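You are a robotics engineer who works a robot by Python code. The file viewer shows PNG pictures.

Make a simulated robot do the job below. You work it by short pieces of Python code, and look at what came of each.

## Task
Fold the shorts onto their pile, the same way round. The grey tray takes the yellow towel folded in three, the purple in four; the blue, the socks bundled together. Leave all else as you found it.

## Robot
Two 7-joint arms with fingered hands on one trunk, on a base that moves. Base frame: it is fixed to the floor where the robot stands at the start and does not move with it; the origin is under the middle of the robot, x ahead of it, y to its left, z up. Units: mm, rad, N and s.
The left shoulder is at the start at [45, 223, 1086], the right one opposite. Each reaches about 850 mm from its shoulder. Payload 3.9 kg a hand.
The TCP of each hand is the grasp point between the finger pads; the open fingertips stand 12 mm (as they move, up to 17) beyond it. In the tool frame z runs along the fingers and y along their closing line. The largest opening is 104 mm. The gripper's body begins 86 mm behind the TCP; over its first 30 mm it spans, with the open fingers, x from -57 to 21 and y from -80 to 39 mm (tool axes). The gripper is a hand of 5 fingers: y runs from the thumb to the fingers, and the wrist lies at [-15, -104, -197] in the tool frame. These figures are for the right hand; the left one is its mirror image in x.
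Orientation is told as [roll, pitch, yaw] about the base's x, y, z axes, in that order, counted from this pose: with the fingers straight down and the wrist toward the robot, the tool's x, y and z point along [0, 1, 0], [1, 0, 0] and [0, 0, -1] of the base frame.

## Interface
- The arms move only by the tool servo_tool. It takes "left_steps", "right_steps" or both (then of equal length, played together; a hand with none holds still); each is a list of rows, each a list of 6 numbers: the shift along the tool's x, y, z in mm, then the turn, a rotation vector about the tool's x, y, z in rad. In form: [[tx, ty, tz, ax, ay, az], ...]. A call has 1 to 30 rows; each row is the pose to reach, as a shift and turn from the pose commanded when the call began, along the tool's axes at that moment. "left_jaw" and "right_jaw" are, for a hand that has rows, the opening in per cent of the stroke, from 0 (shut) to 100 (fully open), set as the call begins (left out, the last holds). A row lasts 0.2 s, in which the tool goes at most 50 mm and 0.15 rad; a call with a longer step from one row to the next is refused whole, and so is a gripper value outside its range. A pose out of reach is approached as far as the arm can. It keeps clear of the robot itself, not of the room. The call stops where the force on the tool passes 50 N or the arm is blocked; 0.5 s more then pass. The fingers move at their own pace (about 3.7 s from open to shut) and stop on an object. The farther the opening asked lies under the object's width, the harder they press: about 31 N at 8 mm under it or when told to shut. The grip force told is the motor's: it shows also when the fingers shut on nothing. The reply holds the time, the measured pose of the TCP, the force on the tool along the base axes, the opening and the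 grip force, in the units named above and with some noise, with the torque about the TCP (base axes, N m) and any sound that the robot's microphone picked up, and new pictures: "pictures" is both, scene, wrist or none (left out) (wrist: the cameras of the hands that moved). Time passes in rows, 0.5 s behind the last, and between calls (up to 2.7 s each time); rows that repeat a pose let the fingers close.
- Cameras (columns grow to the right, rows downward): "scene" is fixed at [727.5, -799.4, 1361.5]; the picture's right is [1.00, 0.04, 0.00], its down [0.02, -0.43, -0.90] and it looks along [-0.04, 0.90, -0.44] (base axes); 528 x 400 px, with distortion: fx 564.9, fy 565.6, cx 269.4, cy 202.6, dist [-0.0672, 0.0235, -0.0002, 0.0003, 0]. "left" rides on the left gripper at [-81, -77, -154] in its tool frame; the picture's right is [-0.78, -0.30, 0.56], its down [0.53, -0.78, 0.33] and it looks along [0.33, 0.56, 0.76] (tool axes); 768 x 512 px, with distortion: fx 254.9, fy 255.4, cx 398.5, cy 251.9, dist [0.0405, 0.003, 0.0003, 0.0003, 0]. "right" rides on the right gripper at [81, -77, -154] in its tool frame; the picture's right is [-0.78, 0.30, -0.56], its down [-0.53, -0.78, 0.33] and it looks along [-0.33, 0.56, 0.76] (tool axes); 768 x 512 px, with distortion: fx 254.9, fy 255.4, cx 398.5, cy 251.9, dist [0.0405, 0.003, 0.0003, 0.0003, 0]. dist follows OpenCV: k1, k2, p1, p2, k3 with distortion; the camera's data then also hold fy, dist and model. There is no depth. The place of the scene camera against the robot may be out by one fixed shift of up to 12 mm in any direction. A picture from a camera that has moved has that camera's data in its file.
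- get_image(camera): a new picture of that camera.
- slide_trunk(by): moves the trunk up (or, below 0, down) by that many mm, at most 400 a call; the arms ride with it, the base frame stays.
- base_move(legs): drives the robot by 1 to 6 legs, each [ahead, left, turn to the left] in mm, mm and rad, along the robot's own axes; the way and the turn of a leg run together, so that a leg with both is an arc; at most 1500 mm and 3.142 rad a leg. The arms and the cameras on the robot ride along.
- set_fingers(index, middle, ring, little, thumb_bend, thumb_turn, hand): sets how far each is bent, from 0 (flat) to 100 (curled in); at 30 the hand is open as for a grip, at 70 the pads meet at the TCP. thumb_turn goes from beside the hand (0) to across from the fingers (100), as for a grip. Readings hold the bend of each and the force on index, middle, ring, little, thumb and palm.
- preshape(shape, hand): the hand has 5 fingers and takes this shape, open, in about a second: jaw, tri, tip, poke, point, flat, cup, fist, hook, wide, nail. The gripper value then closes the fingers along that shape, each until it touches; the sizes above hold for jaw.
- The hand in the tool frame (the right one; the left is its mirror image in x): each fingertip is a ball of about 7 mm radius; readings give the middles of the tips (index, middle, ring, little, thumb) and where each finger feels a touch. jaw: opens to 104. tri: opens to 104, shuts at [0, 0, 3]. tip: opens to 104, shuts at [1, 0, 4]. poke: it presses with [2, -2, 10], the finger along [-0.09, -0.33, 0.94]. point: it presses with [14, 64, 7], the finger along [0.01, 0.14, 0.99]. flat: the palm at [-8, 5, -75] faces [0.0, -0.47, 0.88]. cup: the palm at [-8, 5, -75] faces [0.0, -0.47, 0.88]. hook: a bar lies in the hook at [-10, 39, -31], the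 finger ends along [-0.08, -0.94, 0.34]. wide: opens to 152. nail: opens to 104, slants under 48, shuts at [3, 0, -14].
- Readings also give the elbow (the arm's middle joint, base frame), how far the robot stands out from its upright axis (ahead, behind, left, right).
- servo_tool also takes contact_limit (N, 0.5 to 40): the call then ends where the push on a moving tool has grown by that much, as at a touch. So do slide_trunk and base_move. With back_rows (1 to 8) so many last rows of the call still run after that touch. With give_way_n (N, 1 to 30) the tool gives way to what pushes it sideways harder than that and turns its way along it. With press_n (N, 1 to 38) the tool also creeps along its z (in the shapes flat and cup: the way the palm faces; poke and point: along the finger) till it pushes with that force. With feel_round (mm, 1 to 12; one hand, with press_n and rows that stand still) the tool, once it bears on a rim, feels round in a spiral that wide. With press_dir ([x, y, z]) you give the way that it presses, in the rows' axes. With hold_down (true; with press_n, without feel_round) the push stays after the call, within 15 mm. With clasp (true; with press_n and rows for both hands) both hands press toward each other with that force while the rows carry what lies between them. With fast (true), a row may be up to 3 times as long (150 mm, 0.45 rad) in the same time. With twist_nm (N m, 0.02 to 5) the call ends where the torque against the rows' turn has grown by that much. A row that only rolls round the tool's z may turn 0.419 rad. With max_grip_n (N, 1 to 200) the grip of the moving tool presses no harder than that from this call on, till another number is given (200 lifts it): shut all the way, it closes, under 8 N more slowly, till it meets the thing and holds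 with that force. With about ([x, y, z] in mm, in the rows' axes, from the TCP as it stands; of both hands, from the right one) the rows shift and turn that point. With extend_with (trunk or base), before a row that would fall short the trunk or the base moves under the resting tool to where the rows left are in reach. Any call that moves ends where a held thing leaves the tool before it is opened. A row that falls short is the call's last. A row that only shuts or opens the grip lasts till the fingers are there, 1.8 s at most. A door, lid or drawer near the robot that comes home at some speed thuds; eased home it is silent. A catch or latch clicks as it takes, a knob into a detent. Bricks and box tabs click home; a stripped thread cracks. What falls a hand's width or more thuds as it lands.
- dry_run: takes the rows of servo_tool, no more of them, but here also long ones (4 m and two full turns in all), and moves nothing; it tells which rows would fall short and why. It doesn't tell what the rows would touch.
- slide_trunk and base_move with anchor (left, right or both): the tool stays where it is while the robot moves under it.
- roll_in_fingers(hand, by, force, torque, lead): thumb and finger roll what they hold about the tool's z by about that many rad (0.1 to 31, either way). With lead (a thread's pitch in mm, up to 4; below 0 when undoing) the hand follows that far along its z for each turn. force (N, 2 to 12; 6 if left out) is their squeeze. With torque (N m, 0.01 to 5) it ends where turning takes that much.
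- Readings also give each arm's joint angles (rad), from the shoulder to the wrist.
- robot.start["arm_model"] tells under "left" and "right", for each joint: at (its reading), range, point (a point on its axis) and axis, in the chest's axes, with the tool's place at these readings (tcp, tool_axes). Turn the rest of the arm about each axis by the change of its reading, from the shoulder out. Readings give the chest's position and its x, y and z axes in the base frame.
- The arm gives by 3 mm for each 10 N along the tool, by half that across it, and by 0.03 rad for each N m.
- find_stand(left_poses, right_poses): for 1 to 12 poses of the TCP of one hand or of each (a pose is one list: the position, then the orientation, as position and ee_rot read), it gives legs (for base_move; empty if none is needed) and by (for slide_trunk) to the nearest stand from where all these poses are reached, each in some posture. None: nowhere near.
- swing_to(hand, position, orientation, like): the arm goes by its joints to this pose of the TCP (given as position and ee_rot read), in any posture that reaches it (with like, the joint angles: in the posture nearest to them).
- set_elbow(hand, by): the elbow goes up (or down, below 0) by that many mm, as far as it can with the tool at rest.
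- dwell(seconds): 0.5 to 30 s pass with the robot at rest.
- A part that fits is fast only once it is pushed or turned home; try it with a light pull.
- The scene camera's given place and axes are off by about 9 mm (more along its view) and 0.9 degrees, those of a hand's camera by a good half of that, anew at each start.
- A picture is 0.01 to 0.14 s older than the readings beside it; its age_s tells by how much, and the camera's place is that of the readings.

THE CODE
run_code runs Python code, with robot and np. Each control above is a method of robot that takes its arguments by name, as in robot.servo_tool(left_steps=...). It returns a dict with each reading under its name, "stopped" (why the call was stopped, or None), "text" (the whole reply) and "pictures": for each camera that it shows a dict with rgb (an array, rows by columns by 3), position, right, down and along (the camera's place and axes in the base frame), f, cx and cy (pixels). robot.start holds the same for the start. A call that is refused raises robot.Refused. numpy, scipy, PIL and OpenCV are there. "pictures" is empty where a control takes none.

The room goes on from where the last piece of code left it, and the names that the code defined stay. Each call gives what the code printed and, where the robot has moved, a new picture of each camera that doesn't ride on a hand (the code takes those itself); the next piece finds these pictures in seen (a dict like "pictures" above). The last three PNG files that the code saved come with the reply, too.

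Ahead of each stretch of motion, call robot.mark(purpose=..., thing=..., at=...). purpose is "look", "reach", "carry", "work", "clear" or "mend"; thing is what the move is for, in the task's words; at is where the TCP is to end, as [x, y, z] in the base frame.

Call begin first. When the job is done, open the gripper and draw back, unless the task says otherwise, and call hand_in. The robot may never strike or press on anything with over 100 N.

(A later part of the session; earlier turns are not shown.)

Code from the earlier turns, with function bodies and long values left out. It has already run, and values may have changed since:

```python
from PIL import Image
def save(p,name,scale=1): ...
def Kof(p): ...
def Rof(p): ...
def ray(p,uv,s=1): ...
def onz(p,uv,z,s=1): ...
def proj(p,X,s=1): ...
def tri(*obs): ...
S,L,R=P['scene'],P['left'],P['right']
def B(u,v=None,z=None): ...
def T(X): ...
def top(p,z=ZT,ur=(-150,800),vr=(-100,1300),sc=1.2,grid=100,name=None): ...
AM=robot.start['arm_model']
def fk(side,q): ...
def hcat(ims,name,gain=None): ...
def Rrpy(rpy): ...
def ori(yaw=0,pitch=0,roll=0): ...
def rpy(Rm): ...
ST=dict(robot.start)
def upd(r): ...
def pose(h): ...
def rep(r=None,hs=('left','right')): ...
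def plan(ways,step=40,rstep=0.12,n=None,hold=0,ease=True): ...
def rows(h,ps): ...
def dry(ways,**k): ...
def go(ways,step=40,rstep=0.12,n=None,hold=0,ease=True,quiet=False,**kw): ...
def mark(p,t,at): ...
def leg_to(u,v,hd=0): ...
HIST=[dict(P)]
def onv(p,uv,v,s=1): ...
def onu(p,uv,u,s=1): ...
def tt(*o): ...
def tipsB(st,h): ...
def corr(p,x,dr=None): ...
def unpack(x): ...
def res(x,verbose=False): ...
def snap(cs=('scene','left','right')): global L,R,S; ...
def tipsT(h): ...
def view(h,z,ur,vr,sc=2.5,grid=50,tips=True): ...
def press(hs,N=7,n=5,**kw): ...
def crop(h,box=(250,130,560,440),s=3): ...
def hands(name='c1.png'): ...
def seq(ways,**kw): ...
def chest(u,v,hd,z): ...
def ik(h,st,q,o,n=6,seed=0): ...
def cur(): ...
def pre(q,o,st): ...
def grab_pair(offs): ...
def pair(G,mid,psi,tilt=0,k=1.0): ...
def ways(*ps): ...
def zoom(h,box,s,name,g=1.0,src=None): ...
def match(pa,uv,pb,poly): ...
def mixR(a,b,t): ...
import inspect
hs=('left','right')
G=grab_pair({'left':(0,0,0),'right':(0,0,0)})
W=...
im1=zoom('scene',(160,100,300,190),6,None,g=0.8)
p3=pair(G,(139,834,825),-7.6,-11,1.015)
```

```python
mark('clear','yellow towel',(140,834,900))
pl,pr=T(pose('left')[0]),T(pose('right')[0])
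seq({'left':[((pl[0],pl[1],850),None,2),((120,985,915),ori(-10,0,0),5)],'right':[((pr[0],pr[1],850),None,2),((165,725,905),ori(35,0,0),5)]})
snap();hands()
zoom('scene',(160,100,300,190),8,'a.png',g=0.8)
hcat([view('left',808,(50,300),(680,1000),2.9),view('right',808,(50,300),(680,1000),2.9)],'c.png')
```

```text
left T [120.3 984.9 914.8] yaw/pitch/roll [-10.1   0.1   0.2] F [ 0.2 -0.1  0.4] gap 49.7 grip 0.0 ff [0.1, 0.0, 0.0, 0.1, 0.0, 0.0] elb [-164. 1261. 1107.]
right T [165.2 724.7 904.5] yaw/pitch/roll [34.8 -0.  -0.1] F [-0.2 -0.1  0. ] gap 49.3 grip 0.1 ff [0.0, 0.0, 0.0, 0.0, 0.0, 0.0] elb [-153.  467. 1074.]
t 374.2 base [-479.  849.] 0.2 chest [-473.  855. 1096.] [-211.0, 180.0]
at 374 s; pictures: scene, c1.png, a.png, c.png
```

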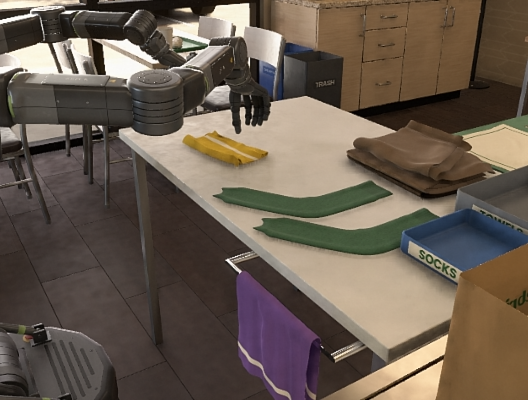

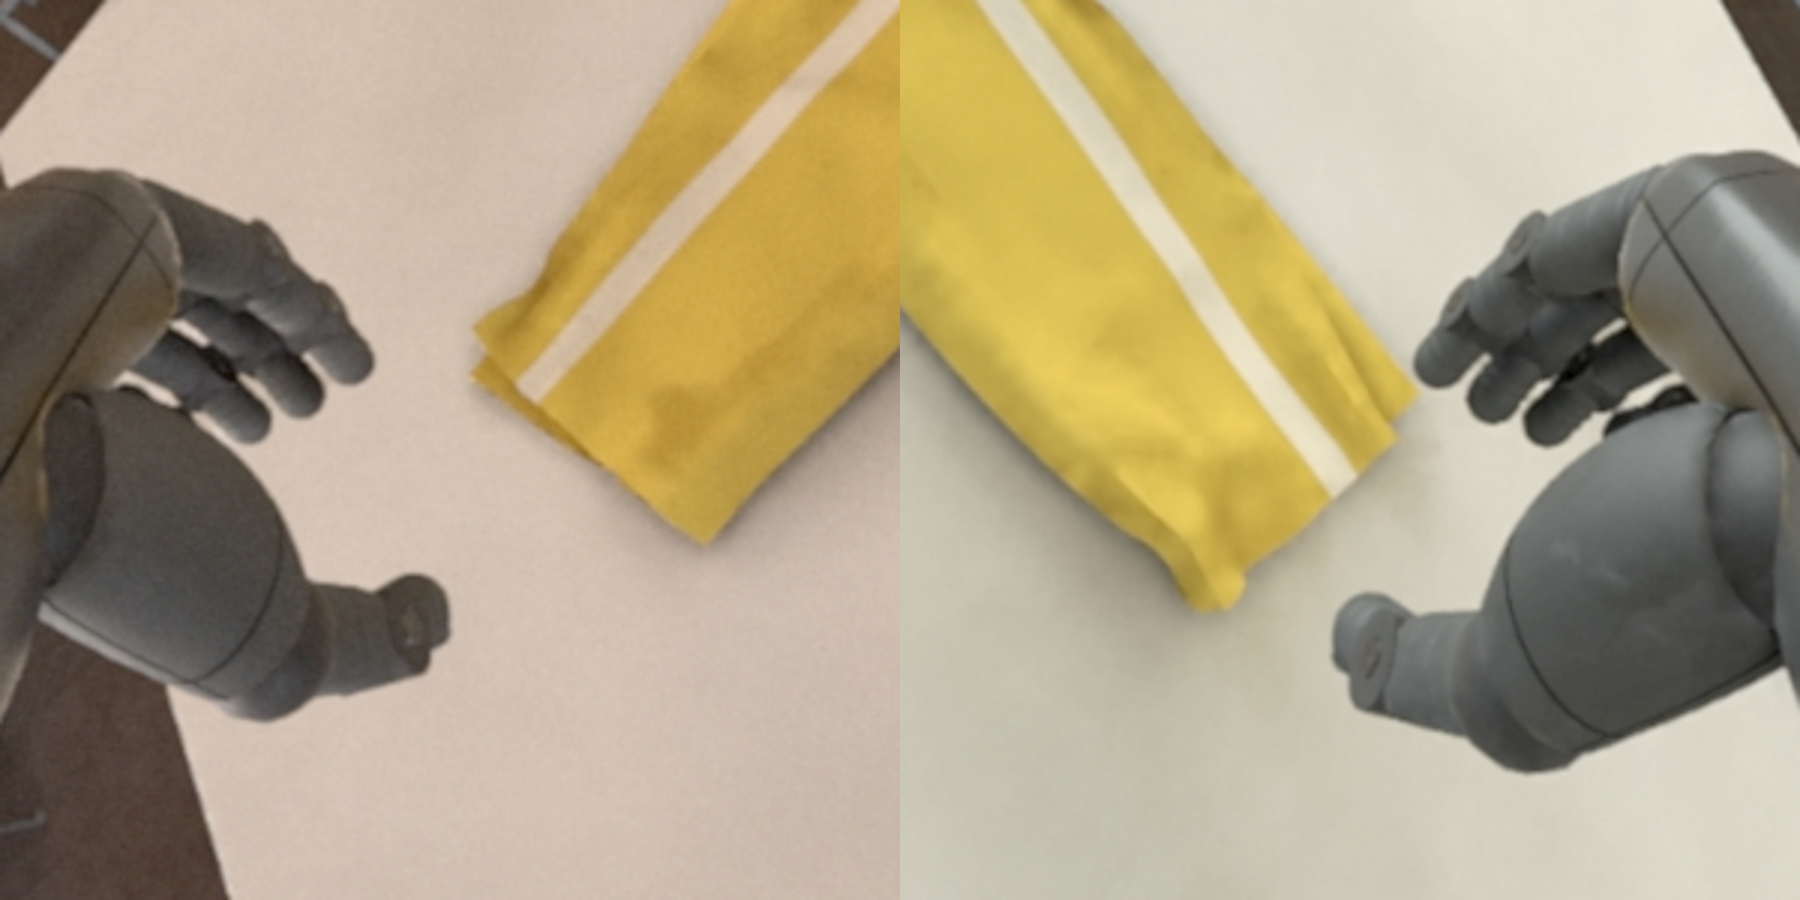

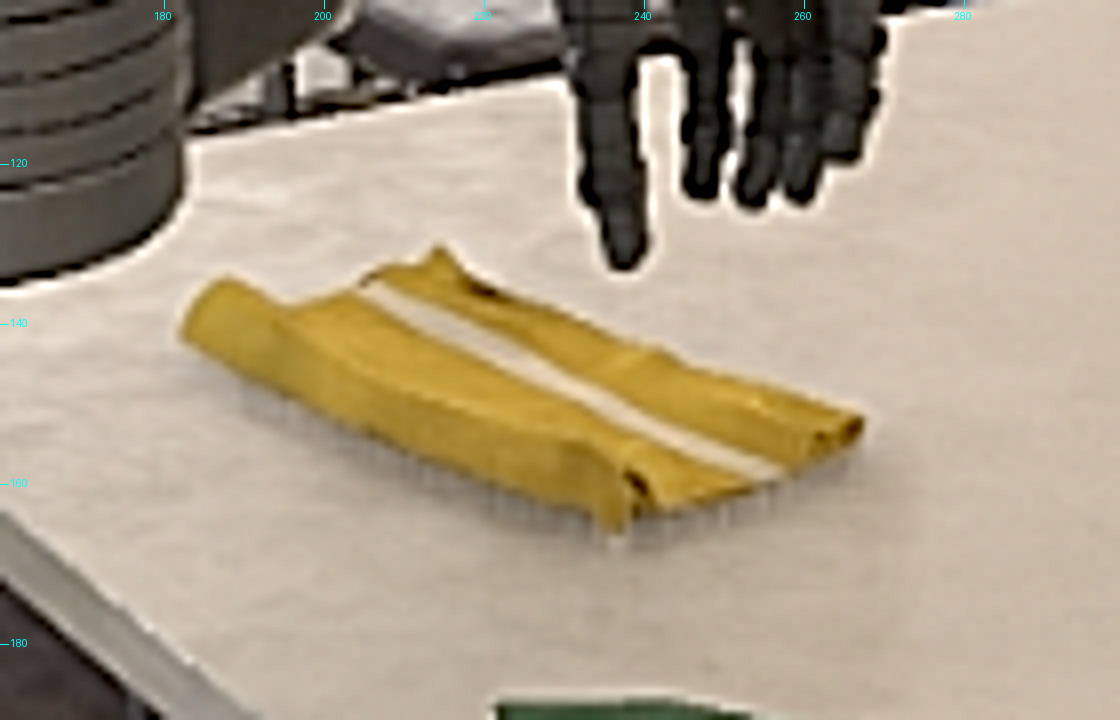

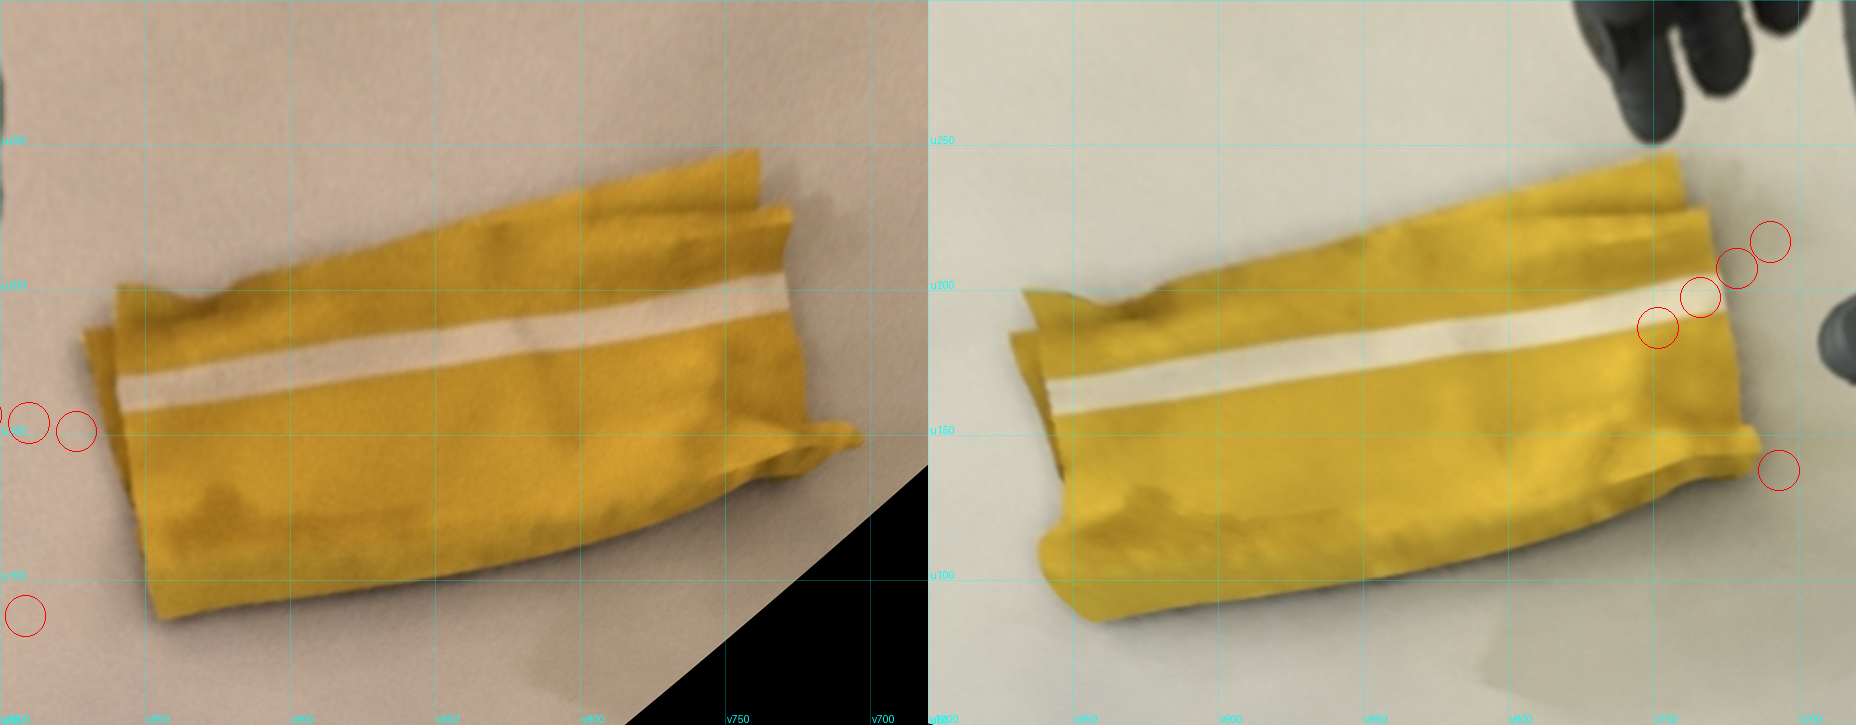

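```python
st=(-160,540,0,1095)
for nm,h,q,o in [('pick','right',(182,745,814),ori(101,-1,0)),('anch','right',(165,725,905),ori(35,0,0)),('lift','right',(160,850,1060),ori(90,15,0)),('far','right',(650,135,1050),ori(0,35,0)),('end','right',(440,135,820),ori(0,-10,0)),('Lanch','left',(120,985,915),ori(-10,0,0)),('Lanch2','left',(200,1080,915),ori(20,0,0)),('Lanch3','left',(150,1130,915),ori(35,0,0))]:
    print(nm,ik(h,st,q,o,n=3))
print(ST['right_joints'] if 'right_joints' in ST else [k for k in ST])
print(np.array(AM['right']['range']).round(2))
```

```text
pick {'err': 0.0, 'margin': 0.37, 'j': 2, 'q': array([ 1.44, -0.03, -1.55,  1.57,  1.44, -0.98, -0.21]), 'elb': array([ 202.,  346., 1011.]), 'wr': array([ 216.,  649., 1013.])}
anch {'err': 0.0, 'margin': 0.29, 'j': 2, 'q': array([ 1.73, -0.11, -1.56,  1.93,  0.97, -1.48,  1.47]), 'elb': array([ 208.,  374., 1105.]), 'wr': array([  88.,  653., 1102.])}
lift {'err': 0.0, 'margin': 0.22, 'j': 2, 'q': array([ 2.1 , -0.18, -1.55,  1.46,  1.89, -0.66,  0.11]), 'elb': array([ 177.,  395., 1218.]), 'wr': array([ 175.,  698., 1224.])}
far {'err': 0.0, 'margin': 0.7, 'j': 4, 'q': array([ 1.55,  0.61, -0.84,  0.73,  1.01, -0.64, -0.03]), 'elb': array([ 162.,  142., 1066.]), 'wr': array([ 451.,  120., 1152.])}
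end {'err': 0.0, 'margin': 0.6, 'j': 6, 'q': array([ 1.01,  0.79, -0.54,  1.29,  0.89, -1.4 ,  0.15]), 'elb': array([ 80.,  91., 954.]), 'wr': array([ 371.,  120., 1032.])}
Lanch {'err': 0.0, 'margin': 0.19, 'j': 4, 'q': array([-0.61,  0.91,  1.23,  2.32,  1.46, -1.51, -0.03]), 'elb': array([-234., 1033.,  947.]), 'wr': array([  20., 1018., 1112.])}
Lanch2 {'err': 0.0, 'margin': 0.47, 'j': 4, 'q': array([-0.34,  1.08,  0.92,  2.04,  1.07, -1.51,  0.37]), 'elb': array([-166., 1060.,  961.]), 'wr': array([  97., 1058., 1112.])}
Lanch3 {'err': 0.0, 'margin': 0.47, 'j': 4, 'q': array([-0.6 ,  1.03,  1.18,  2.05,  1.02, -1.51,  0.5 ]), 'elb': array([-210., 1053.,  970.]), 'wr': array([  56., 1082., 1112.])}
['stopped', 'text', 'time_s', 'left_position', 'left_ee_rot', 'left_wrist_force', 'left_moment', 'left_finger_gap', 'left_gripper_force', 'left_shape', 'left_bend', 'left_finger forces', 'left_fingertips', 'left_joint angles', 'left_elbow', 'right_position', 'right_ee_rot', 'right_wrist_force', 'right_moment', 'right_finger_gap', 'right_gripper_force', 'right_shape', 'right_bend', 'right_finger forces', 'right_fingertips', 'right_joint angles', 'right_elbow', 'trunk travel left (down, up)', 'robot x, y, heading', 'stands out', 'chest position', 'chest axes', 'pictures', 'arm_model', "left joints allow a turn about the tool's z of", "right joints allow a turn about the tool's z of", 'left_mean force', 'right_mean force', 'right_touch', 'left_touch', 'left hand out of reach, approached as far as the arm can', 'stopped in row 4 (right hand)']
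[[-1.15  2.97]
 [-0.4   2.57]
 [-2.57  2.57]
 [ 0.03  2.51]
 [-2.86  2.86]
 [-2.01  2.01]
 [-3.    3.  ]]
at 374 s; pictures: none, as the robot has not moved
```

```python
mark('reach','yellow towel',(178,735,890))
W={'left':[((190,1080,915),ori(15,0,0))],'right':[((172,735,890),ori(78,0,0))]}
d=dry(W,step=30)
if 'every row' in d['text']:
    go(W,step=30,left_jaw=40,right_jaw=38)
    r=upd(robot.base_move(legs=[leg_to(-165,565,0)],anchor='both'));rep(r,hs);print([l for l in r['text'].split('\n') if ':' not in l or 'short' in l])
    snap()
    hcat([view('left',808,(50,300),(680,1000),2.9),view('right',808,(50,300),(680,1000),2.9)],'c.png')
```

```text
9 rows: every row is in reach
left T [ 189.4 1080.7  914.9] yaw/pitch/roll [15.  -0.   0.2] F [ 0.1 -0.2  0.3] gap 42.1 grip 0.1 ff [0.0, 0.0, 0.0, 0.1, 0.0, 0.1] elb [-159. 1252. 1107.]
right T [171.6 736.4 890.4] yaw/pitch/roll [78.3 -0.1  0.2] F [-0.2 -0.1  0.1] gap 40.3 grip 0.1 ff [0.1, 0.0, 0.0, 0.0, 0.0, 0.0] elb [-123.  535. 1061.]
t 376.6 base [-479.  849.] 0.2 chest [-473.  855. 1096.] [-211.0, 180.0]
left T [ 186.  1080.   914.6] yaw/pitch/roll [15.2 -0.   0.1] F [ 0.1 -0.2  0.4] gap 42.5 grip 0.0 ff [0.0, 0.1, 0.0, 0.1, 0.0, 0.0] elb [-217. 1108. 1080.]
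right T [167.8 734.8 890.5] yaw/pitch/roll [77.9 -0.2  0.1] F [-0.  -0.2  0. ] gap 40.3 grip 0.1 ff [0.0, 0.0, 0.0, 0.0, 0.0, 0.0] elb [ 199.  328. 1061.]
t 385.4 base [-175.  571.] 0.0 chest [-165.  572. 1095.] [-211.0, 180.0]
[]
at 385 s; pictures: scene, c.png
```

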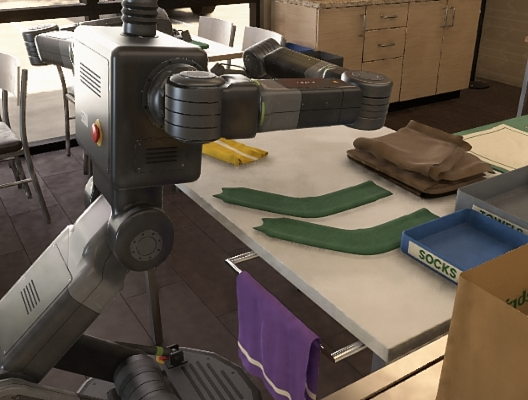

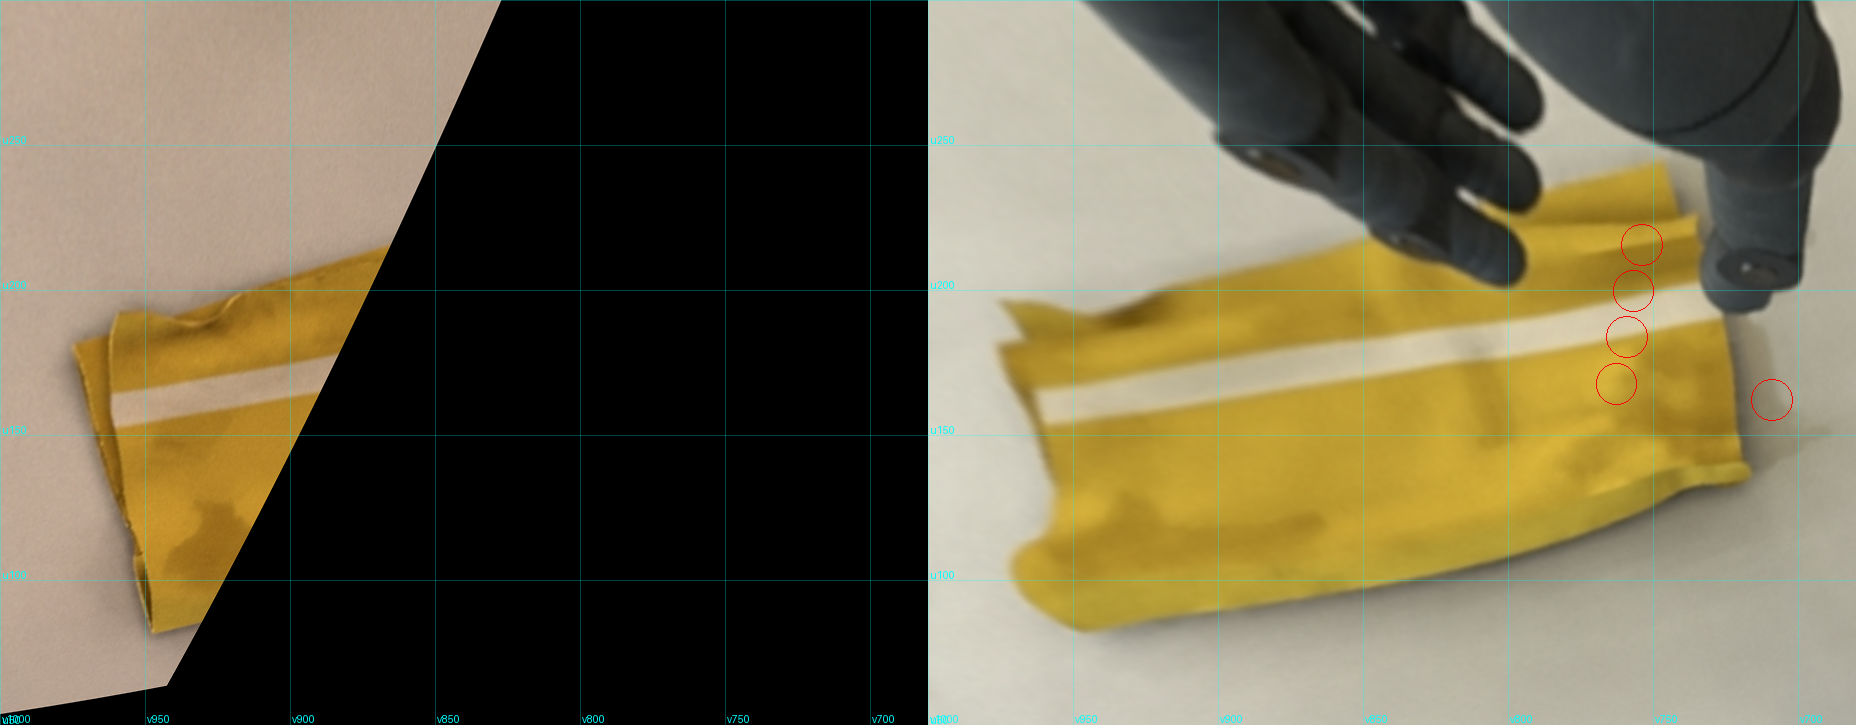

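```python
mark('reach','yellow towel',(180,742,815))
W={'right':[((180,743,850),ori(100,-1,0)),((180,743,823),ori(100,-1,0))]}
d=dry(W,step=22)
if 'every row' in d['text']:
    go(W,step=22,quiet=True,right_jaw=37)
    press(('right',),6,6)
    press(('right',),6,10,right_jaw=0,max_grip_n=13)
    snap()
    hcat([zoom('right',(220,140,520,440),3,None,g=0.8),zoom('scene',(160,100,300,190),7,None,g=0.8)],'a.png')
    print(ST['right_fingertips'])
```

```text
7 rows: every row is in reach
right T [180.4 742.7 813.8] yaw/pitch/roll [100.   -0.5  -0.1] F [ 0.1 -0.4  7.6] gap 39.6 grip 0.0 ff [0.0, 0.0, 0.1, 0.0, 0.0, 0.0] elb [ 190.  339. 1008.]
t 389.6 base [-175.  571.] 0.0 chest [-166.  572. 1095.] [-211.0, 180.0]
right T [180.6 742.4 815. ] yaw/pitch/roll [99.9 -1.  -0.1] F [ 0.2 -1.4  6.3] gap 0.0 grip 13.0 ff [0.0, 0.0, 0.1, 0.1, 0.0, 0.1] elb [ 191.  341. 1010.]
t 393.6 base [-175.  571.] 0.0 chest [-166.  572. 1095.] [-211.0, 180.0]
[[6.8, 4.1, 5.2], [-10.0, 3.5, 4.9], [-26.9, -0.3, 0.2], [-43.3, 0.8, -12.4], [-0.2, -9.3, 5.2]]
at 394 s; pictures: scene, a.png
```

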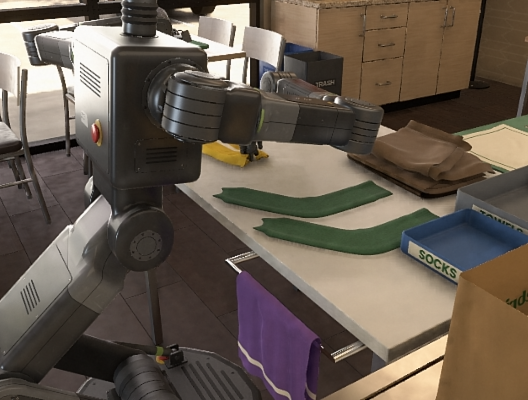

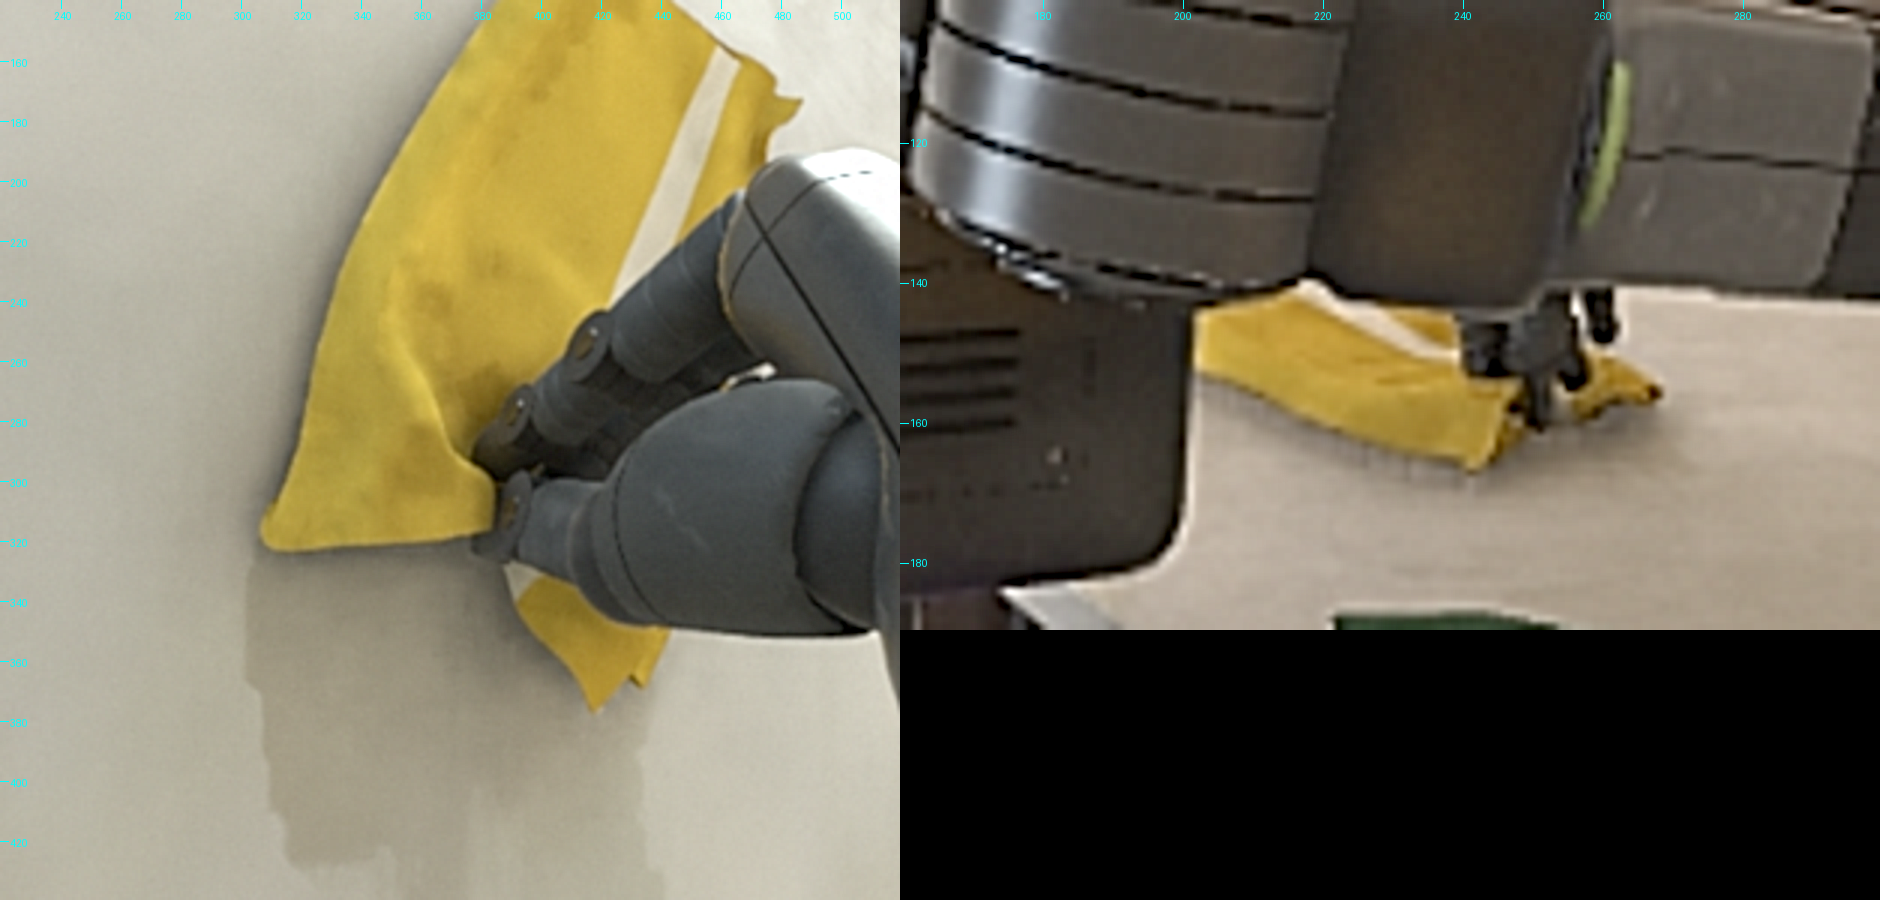

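```python
mark('carry','yellow towel',(200,770,1080))
W={'right':[((179,750,850),ori(100,0,0)),((172,785,950),ori(98,5,0)),((200,770,1080),ori(90,10,0))]}
d=dry(W,step=22)
if 'every row' in d['text']:
    go(W,step=24,hold=1)
    snap()
    hcat([Image.fromarray(L['rgb']),Image.fromarray(R['rgb'])],'b.png')
    zoom('scene',(180,20,320,190),6,'a.png',g=0.8)
```

```text
15 rows: every row is in reach
right T [ 200.5  769.1 1077.6] yaw/pitch/roll [90.1 10.1  0.3] F [-0.1 -0.1 -0.3] gap 0.0 grip 13.0 ff [0.1, 0.0, 0.0, 0.0, 0.1, 0.0] elb [ 198.  352. 1132.]
t 396.9 base [-175.  571.] 0.0 chest [-166.  572. 1095.] [-211.0, 180.0]
at 398 s; pictures: scene, b.png, a.png
```

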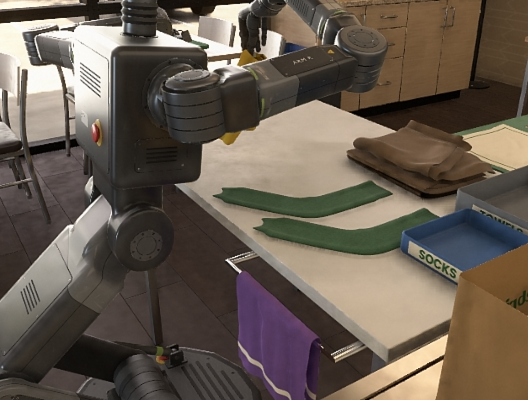

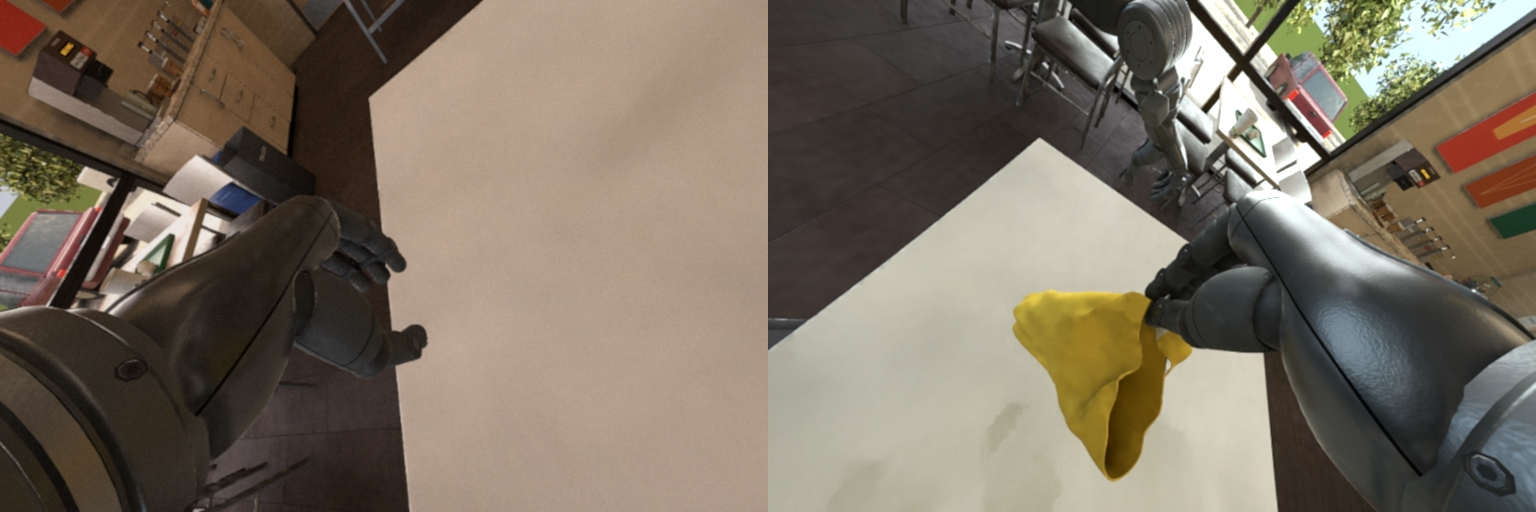

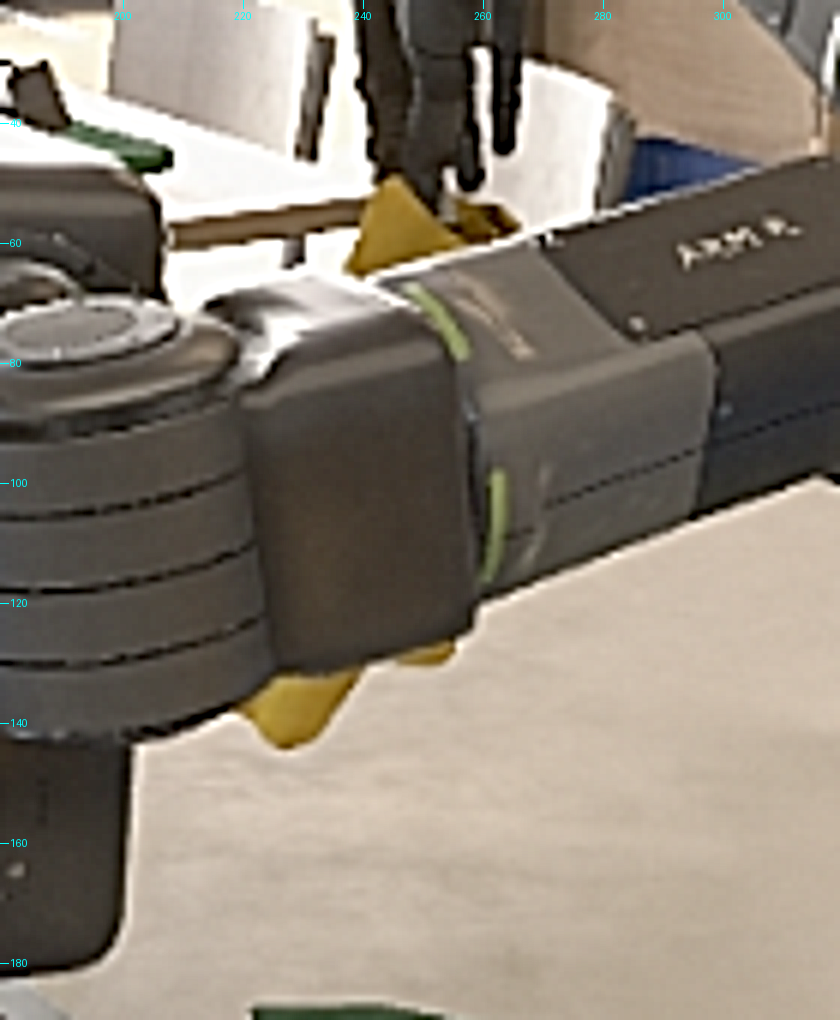

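```python
snap()
zoom('right',(220,260,460,500),6,'a.png',g=0.7)
print(onv(S,(227.5,144),780),onv(S,(253,130),780))
for uv in[(347,479),(247,325),(400,372),(420,350)]:
    o,d=ray(R,uv);print(uv,[T(o+d*(z-o[2])/d[2]).round() for z in(1060,1000,900,830)])
```

```text
[154.599 780.    837.016] [232.379 780.    861.64 ]
(347, 479) [array([ 208.,  680., 1060.]), array([ 240.,  682., 1000.]), array([294., 685., 900.]), array([332., 688., 830.])]
(247, 325) [array([ 130.,  722., 1060.]), array([ 131.,  742., 1000.]), array([133., 774., 900.]), array([134., 797., 830.])]
(400, 372) [array([ 226.,  735., 1060.]), array([ 266.,  760., 1000.]), array([333., 801., 900.]), array([379., 830., 830.])]
(420, 350) [array([ 240.,  756., 1060.]), array([ 285.,  789., 1000.]), array([361., 845., 900.]), array([414., 883., 830.])]
at 401 s; pictures: a.png
```

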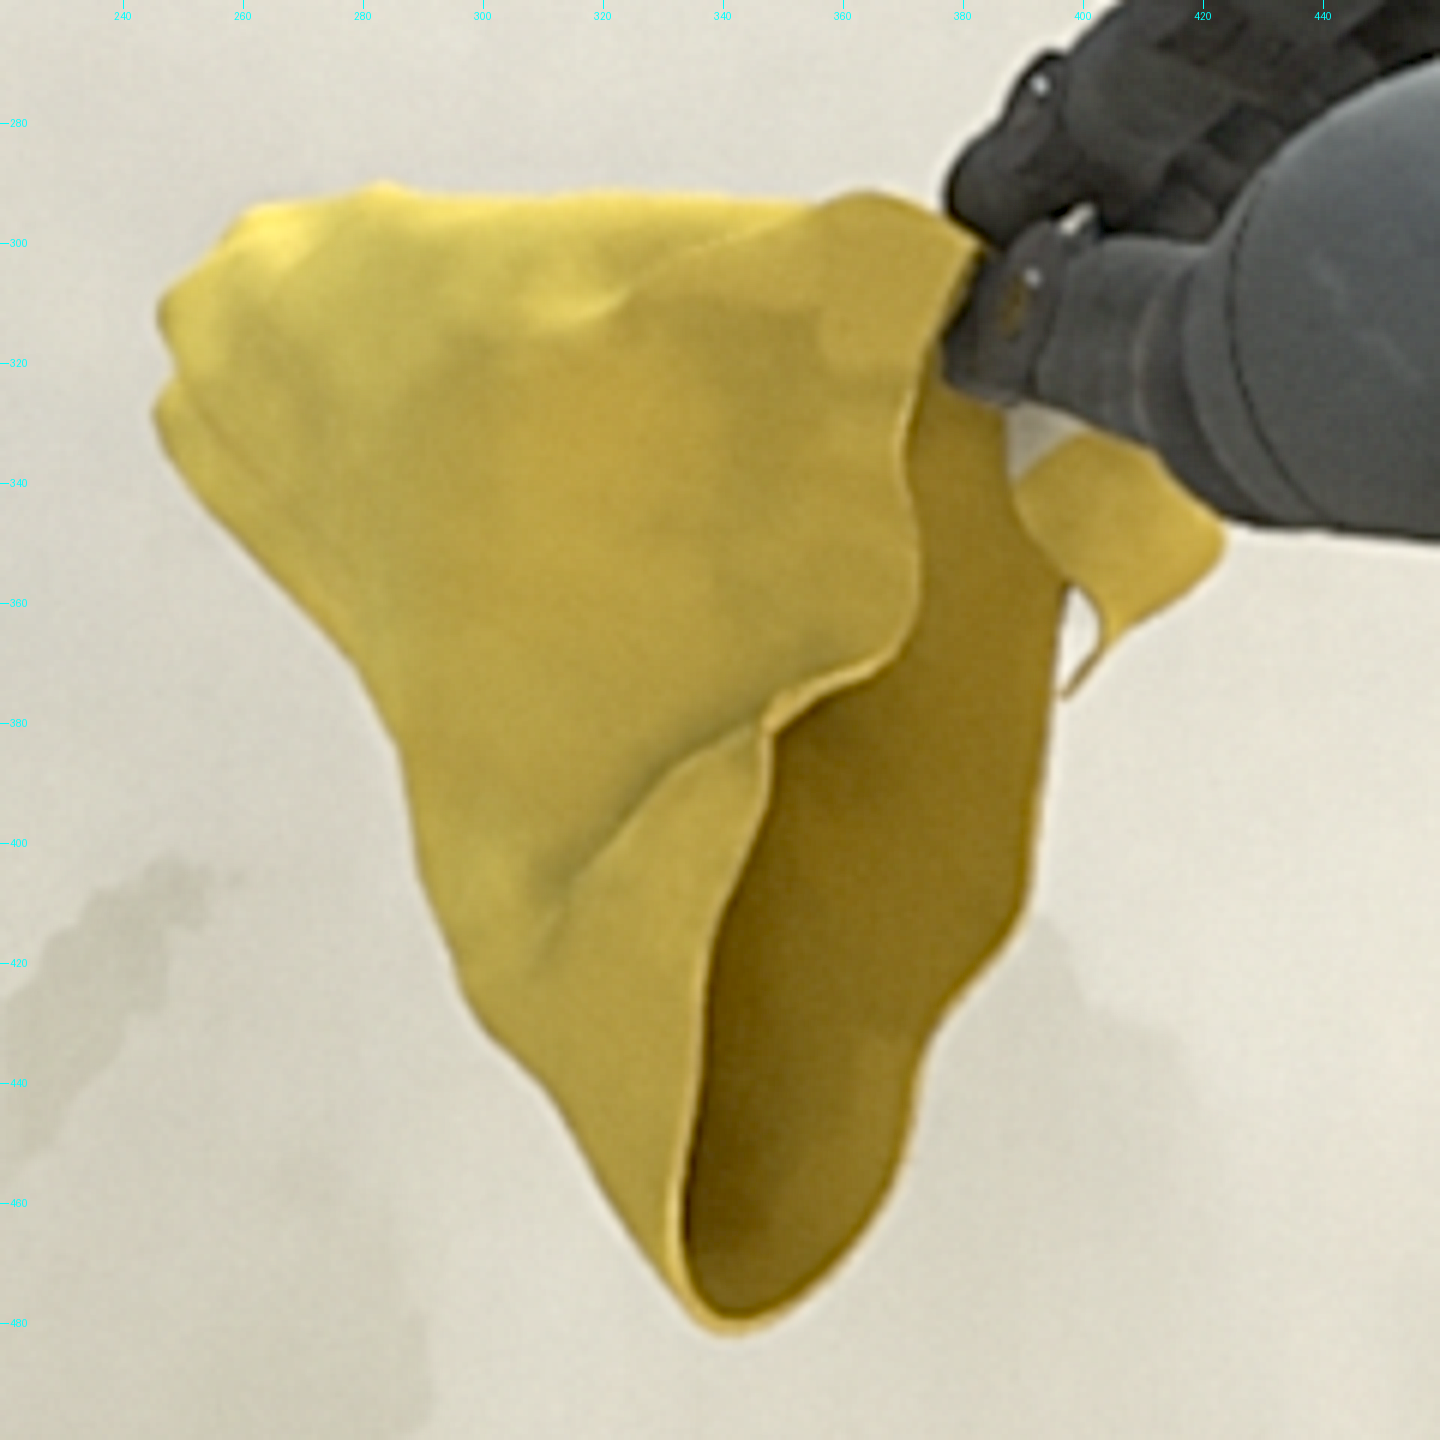

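```python
mark('carry','yellow towel',(590,140,1130))
W={'right':[((260,660,1135),ori(70,15,0)),((440,380,1140),ori(30,25,0)),((590,140,1132),ori(0,36,0))]}
d=dry(W,step=30)
if 'every row' in d['text']:
    go(W,step=30,hold=3)
    snap()
    save(R,'a.png',2)
    zoom('scene',(370,0,528,280),5,'b.png',g=0.8)
    top(R,z=860,ur=(150,800),vr=(-100,400),sc=1.6,grid=50,name='c.png')
```

```text
28 rows: every row is in reach
right T [ 589.5  138.5 1130.1] yaw/pitch/roll [ 0.1 35.8  0. ] F [ 0.  -0.1 -0.3] gap 0.0 grip 12.3 ff [0.1, 0.1, 0.1, 0.1, 0.0, 0.1] elb [ 111.  121. 1108.]
t 407.7 base [-175.  571.] 0.0 chest [-166.  570. 1096.] [-211.0, 180.0]
at 408 s; pictures: scene, a.png, b.png, c.png
```

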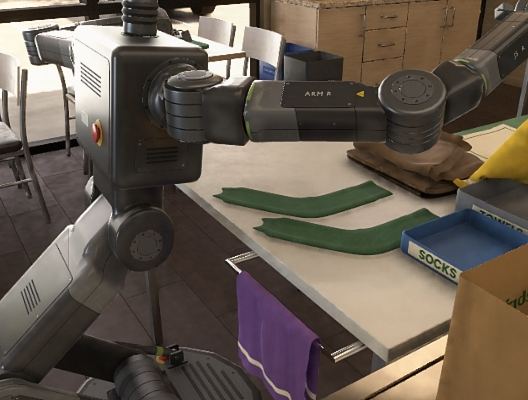

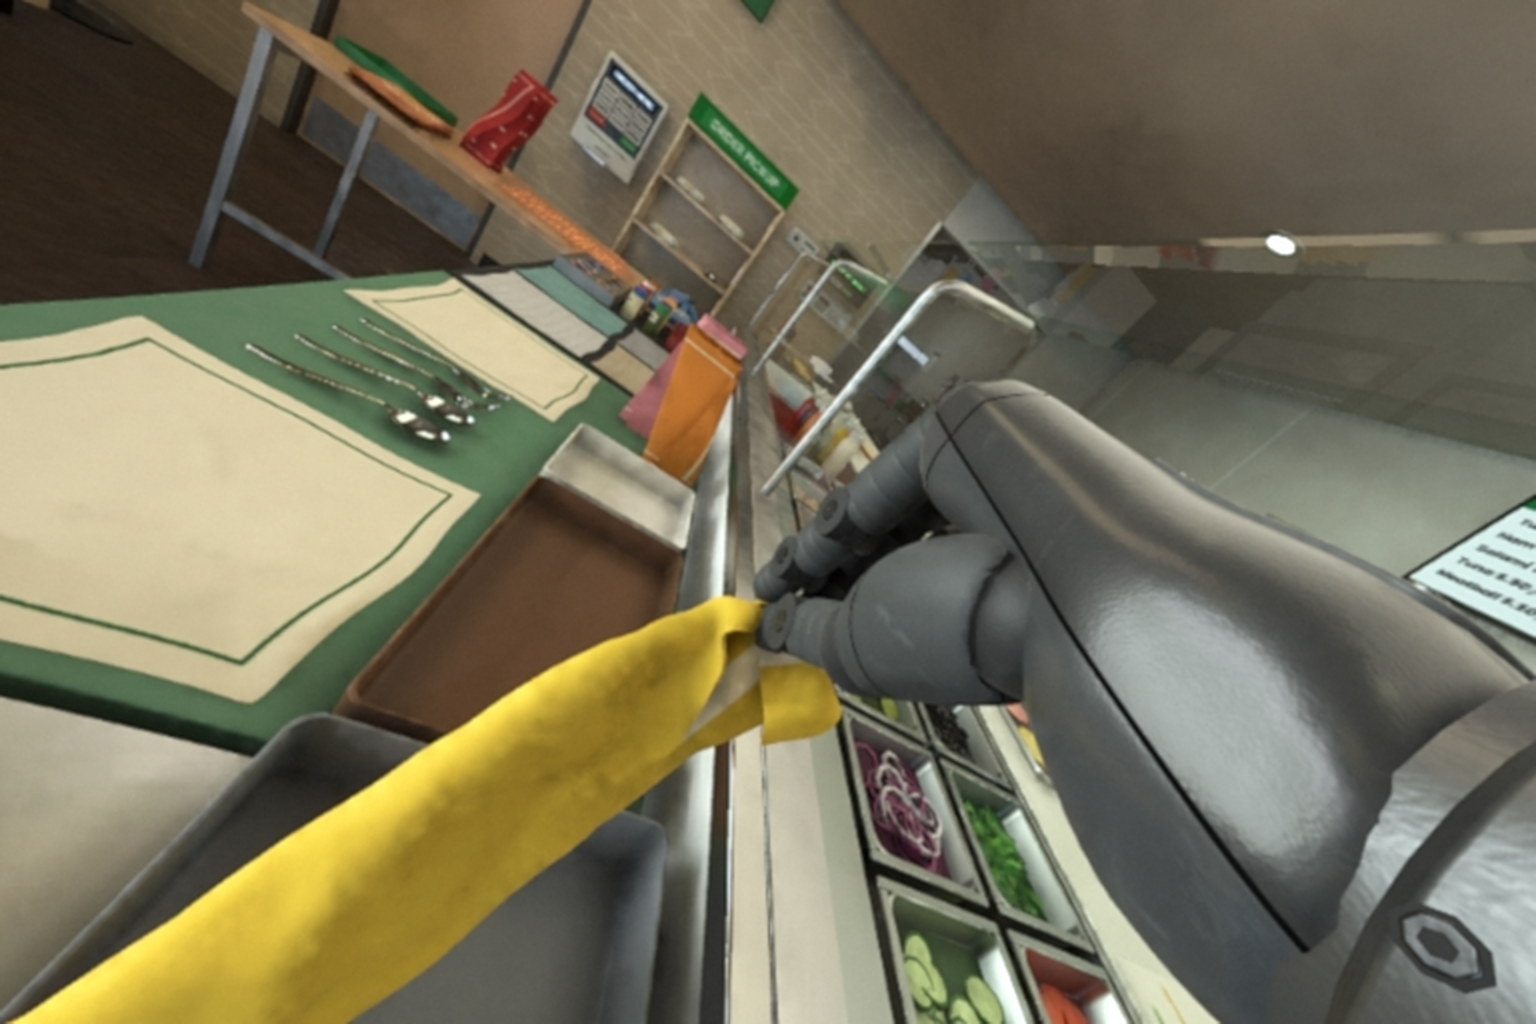

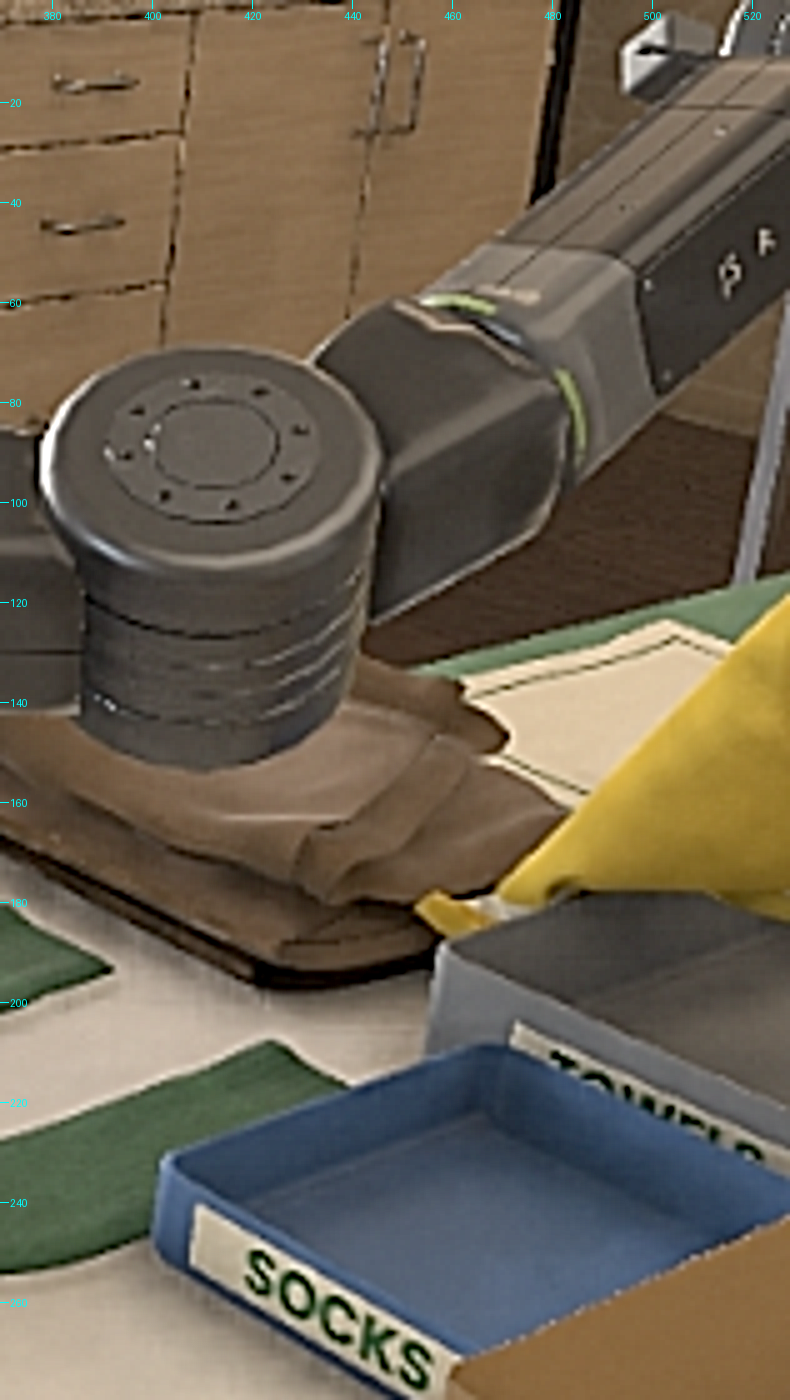

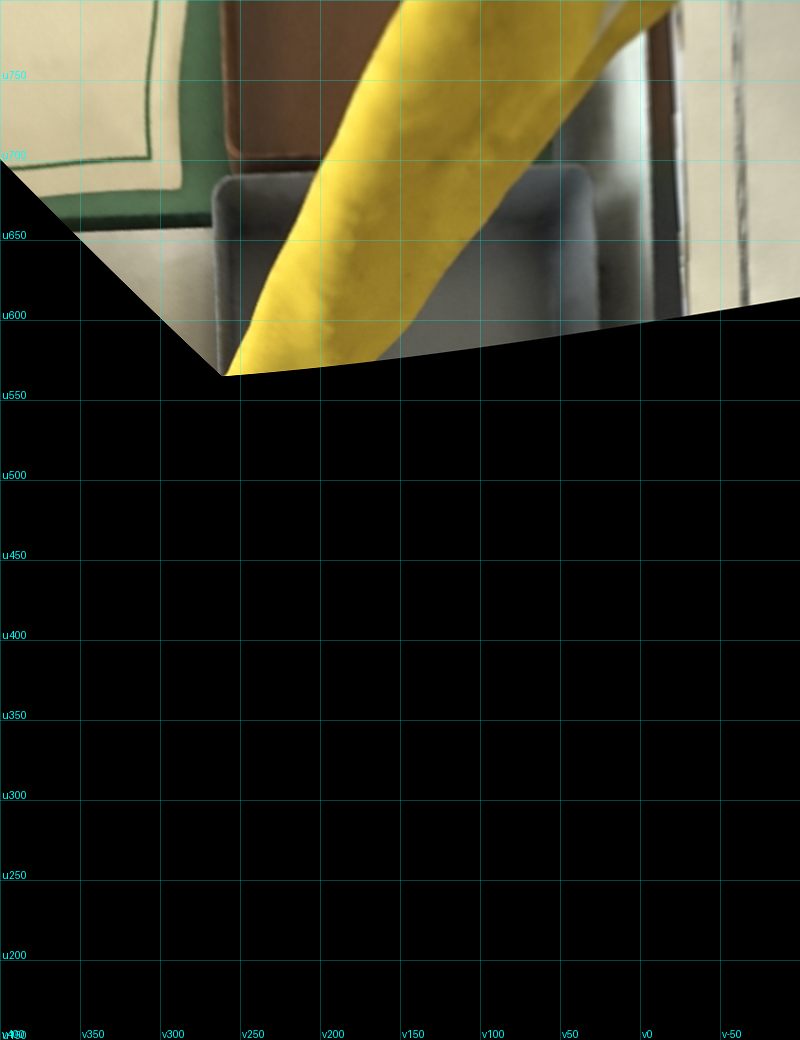

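```python
snap(('scene',))
a=zoom('scene',(335,105,505,210),5,None,g=0.8,src=HIST[60]['scene']);b=zoom('scene',(335,105,505,210),5,None,g=0.8)
hcat([a,b],'a.png')
zoom('scene',(40,10,260,330),4,'b.png',g=0.6)
print(ST['stands out'],ST['chest axes'],ST['chest position'])
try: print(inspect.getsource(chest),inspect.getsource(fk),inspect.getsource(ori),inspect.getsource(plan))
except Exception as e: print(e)
print(AM['left']['point'],AM['left']['tcp'])
```

```text
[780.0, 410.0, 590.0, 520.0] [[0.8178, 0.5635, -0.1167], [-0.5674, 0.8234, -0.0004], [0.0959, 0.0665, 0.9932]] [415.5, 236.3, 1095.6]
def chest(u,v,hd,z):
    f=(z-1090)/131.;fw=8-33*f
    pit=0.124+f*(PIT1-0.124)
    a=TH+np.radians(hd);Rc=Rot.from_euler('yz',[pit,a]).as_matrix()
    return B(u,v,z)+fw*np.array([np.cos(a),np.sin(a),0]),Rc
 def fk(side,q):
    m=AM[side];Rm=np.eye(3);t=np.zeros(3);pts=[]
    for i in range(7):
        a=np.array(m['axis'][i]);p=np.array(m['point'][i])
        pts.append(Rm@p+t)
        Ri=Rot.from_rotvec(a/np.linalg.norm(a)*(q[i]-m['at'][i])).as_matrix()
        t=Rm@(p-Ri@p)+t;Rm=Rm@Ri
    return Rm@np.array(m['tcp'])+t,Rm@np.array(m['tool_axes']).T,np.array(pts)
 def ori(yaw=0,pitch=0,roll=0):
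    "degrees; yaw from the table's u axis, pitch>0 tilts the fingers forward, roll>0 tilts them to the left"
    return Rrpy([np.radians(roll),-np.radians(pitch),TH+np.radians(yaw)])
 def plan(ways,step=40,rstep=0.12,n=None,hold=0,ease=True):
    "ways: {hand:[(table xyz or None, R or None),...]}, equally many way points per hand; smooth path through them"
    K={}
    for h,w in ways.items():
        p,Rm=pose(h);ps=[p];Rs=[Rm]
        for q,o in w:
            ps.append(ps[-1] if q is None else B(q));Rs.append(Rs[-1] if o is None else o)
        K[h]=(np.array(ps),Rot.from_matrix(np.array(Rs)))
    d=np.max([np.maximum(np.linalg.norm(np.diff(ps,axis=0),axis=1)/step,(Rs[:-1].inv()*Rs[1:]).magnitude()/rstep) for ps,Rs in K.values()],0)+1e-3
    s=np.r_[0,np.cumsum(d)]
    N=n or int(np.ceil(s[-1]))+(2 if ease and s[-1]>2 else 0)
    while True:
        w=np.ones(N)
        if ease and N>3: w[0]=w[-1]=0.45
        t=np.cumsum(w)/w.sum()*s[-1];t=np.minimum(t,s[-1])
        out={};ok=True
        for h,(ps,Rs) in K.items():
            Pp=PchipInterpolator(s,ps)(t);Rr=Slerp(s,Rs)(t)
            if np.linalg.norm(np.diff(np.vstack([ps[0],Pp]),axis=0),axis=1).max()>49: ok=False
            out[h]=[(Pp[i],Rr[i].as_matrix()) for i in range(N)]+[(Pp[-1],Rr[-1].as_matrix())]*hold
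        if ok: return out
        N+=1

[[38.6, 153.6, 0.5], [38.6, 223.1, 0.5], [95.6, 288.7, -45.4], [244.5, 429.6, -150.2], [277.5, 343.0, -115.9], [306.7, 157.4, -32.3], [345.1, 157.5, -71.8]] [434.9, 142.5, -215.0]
at 408 s; pictures: a.png, b.png
```

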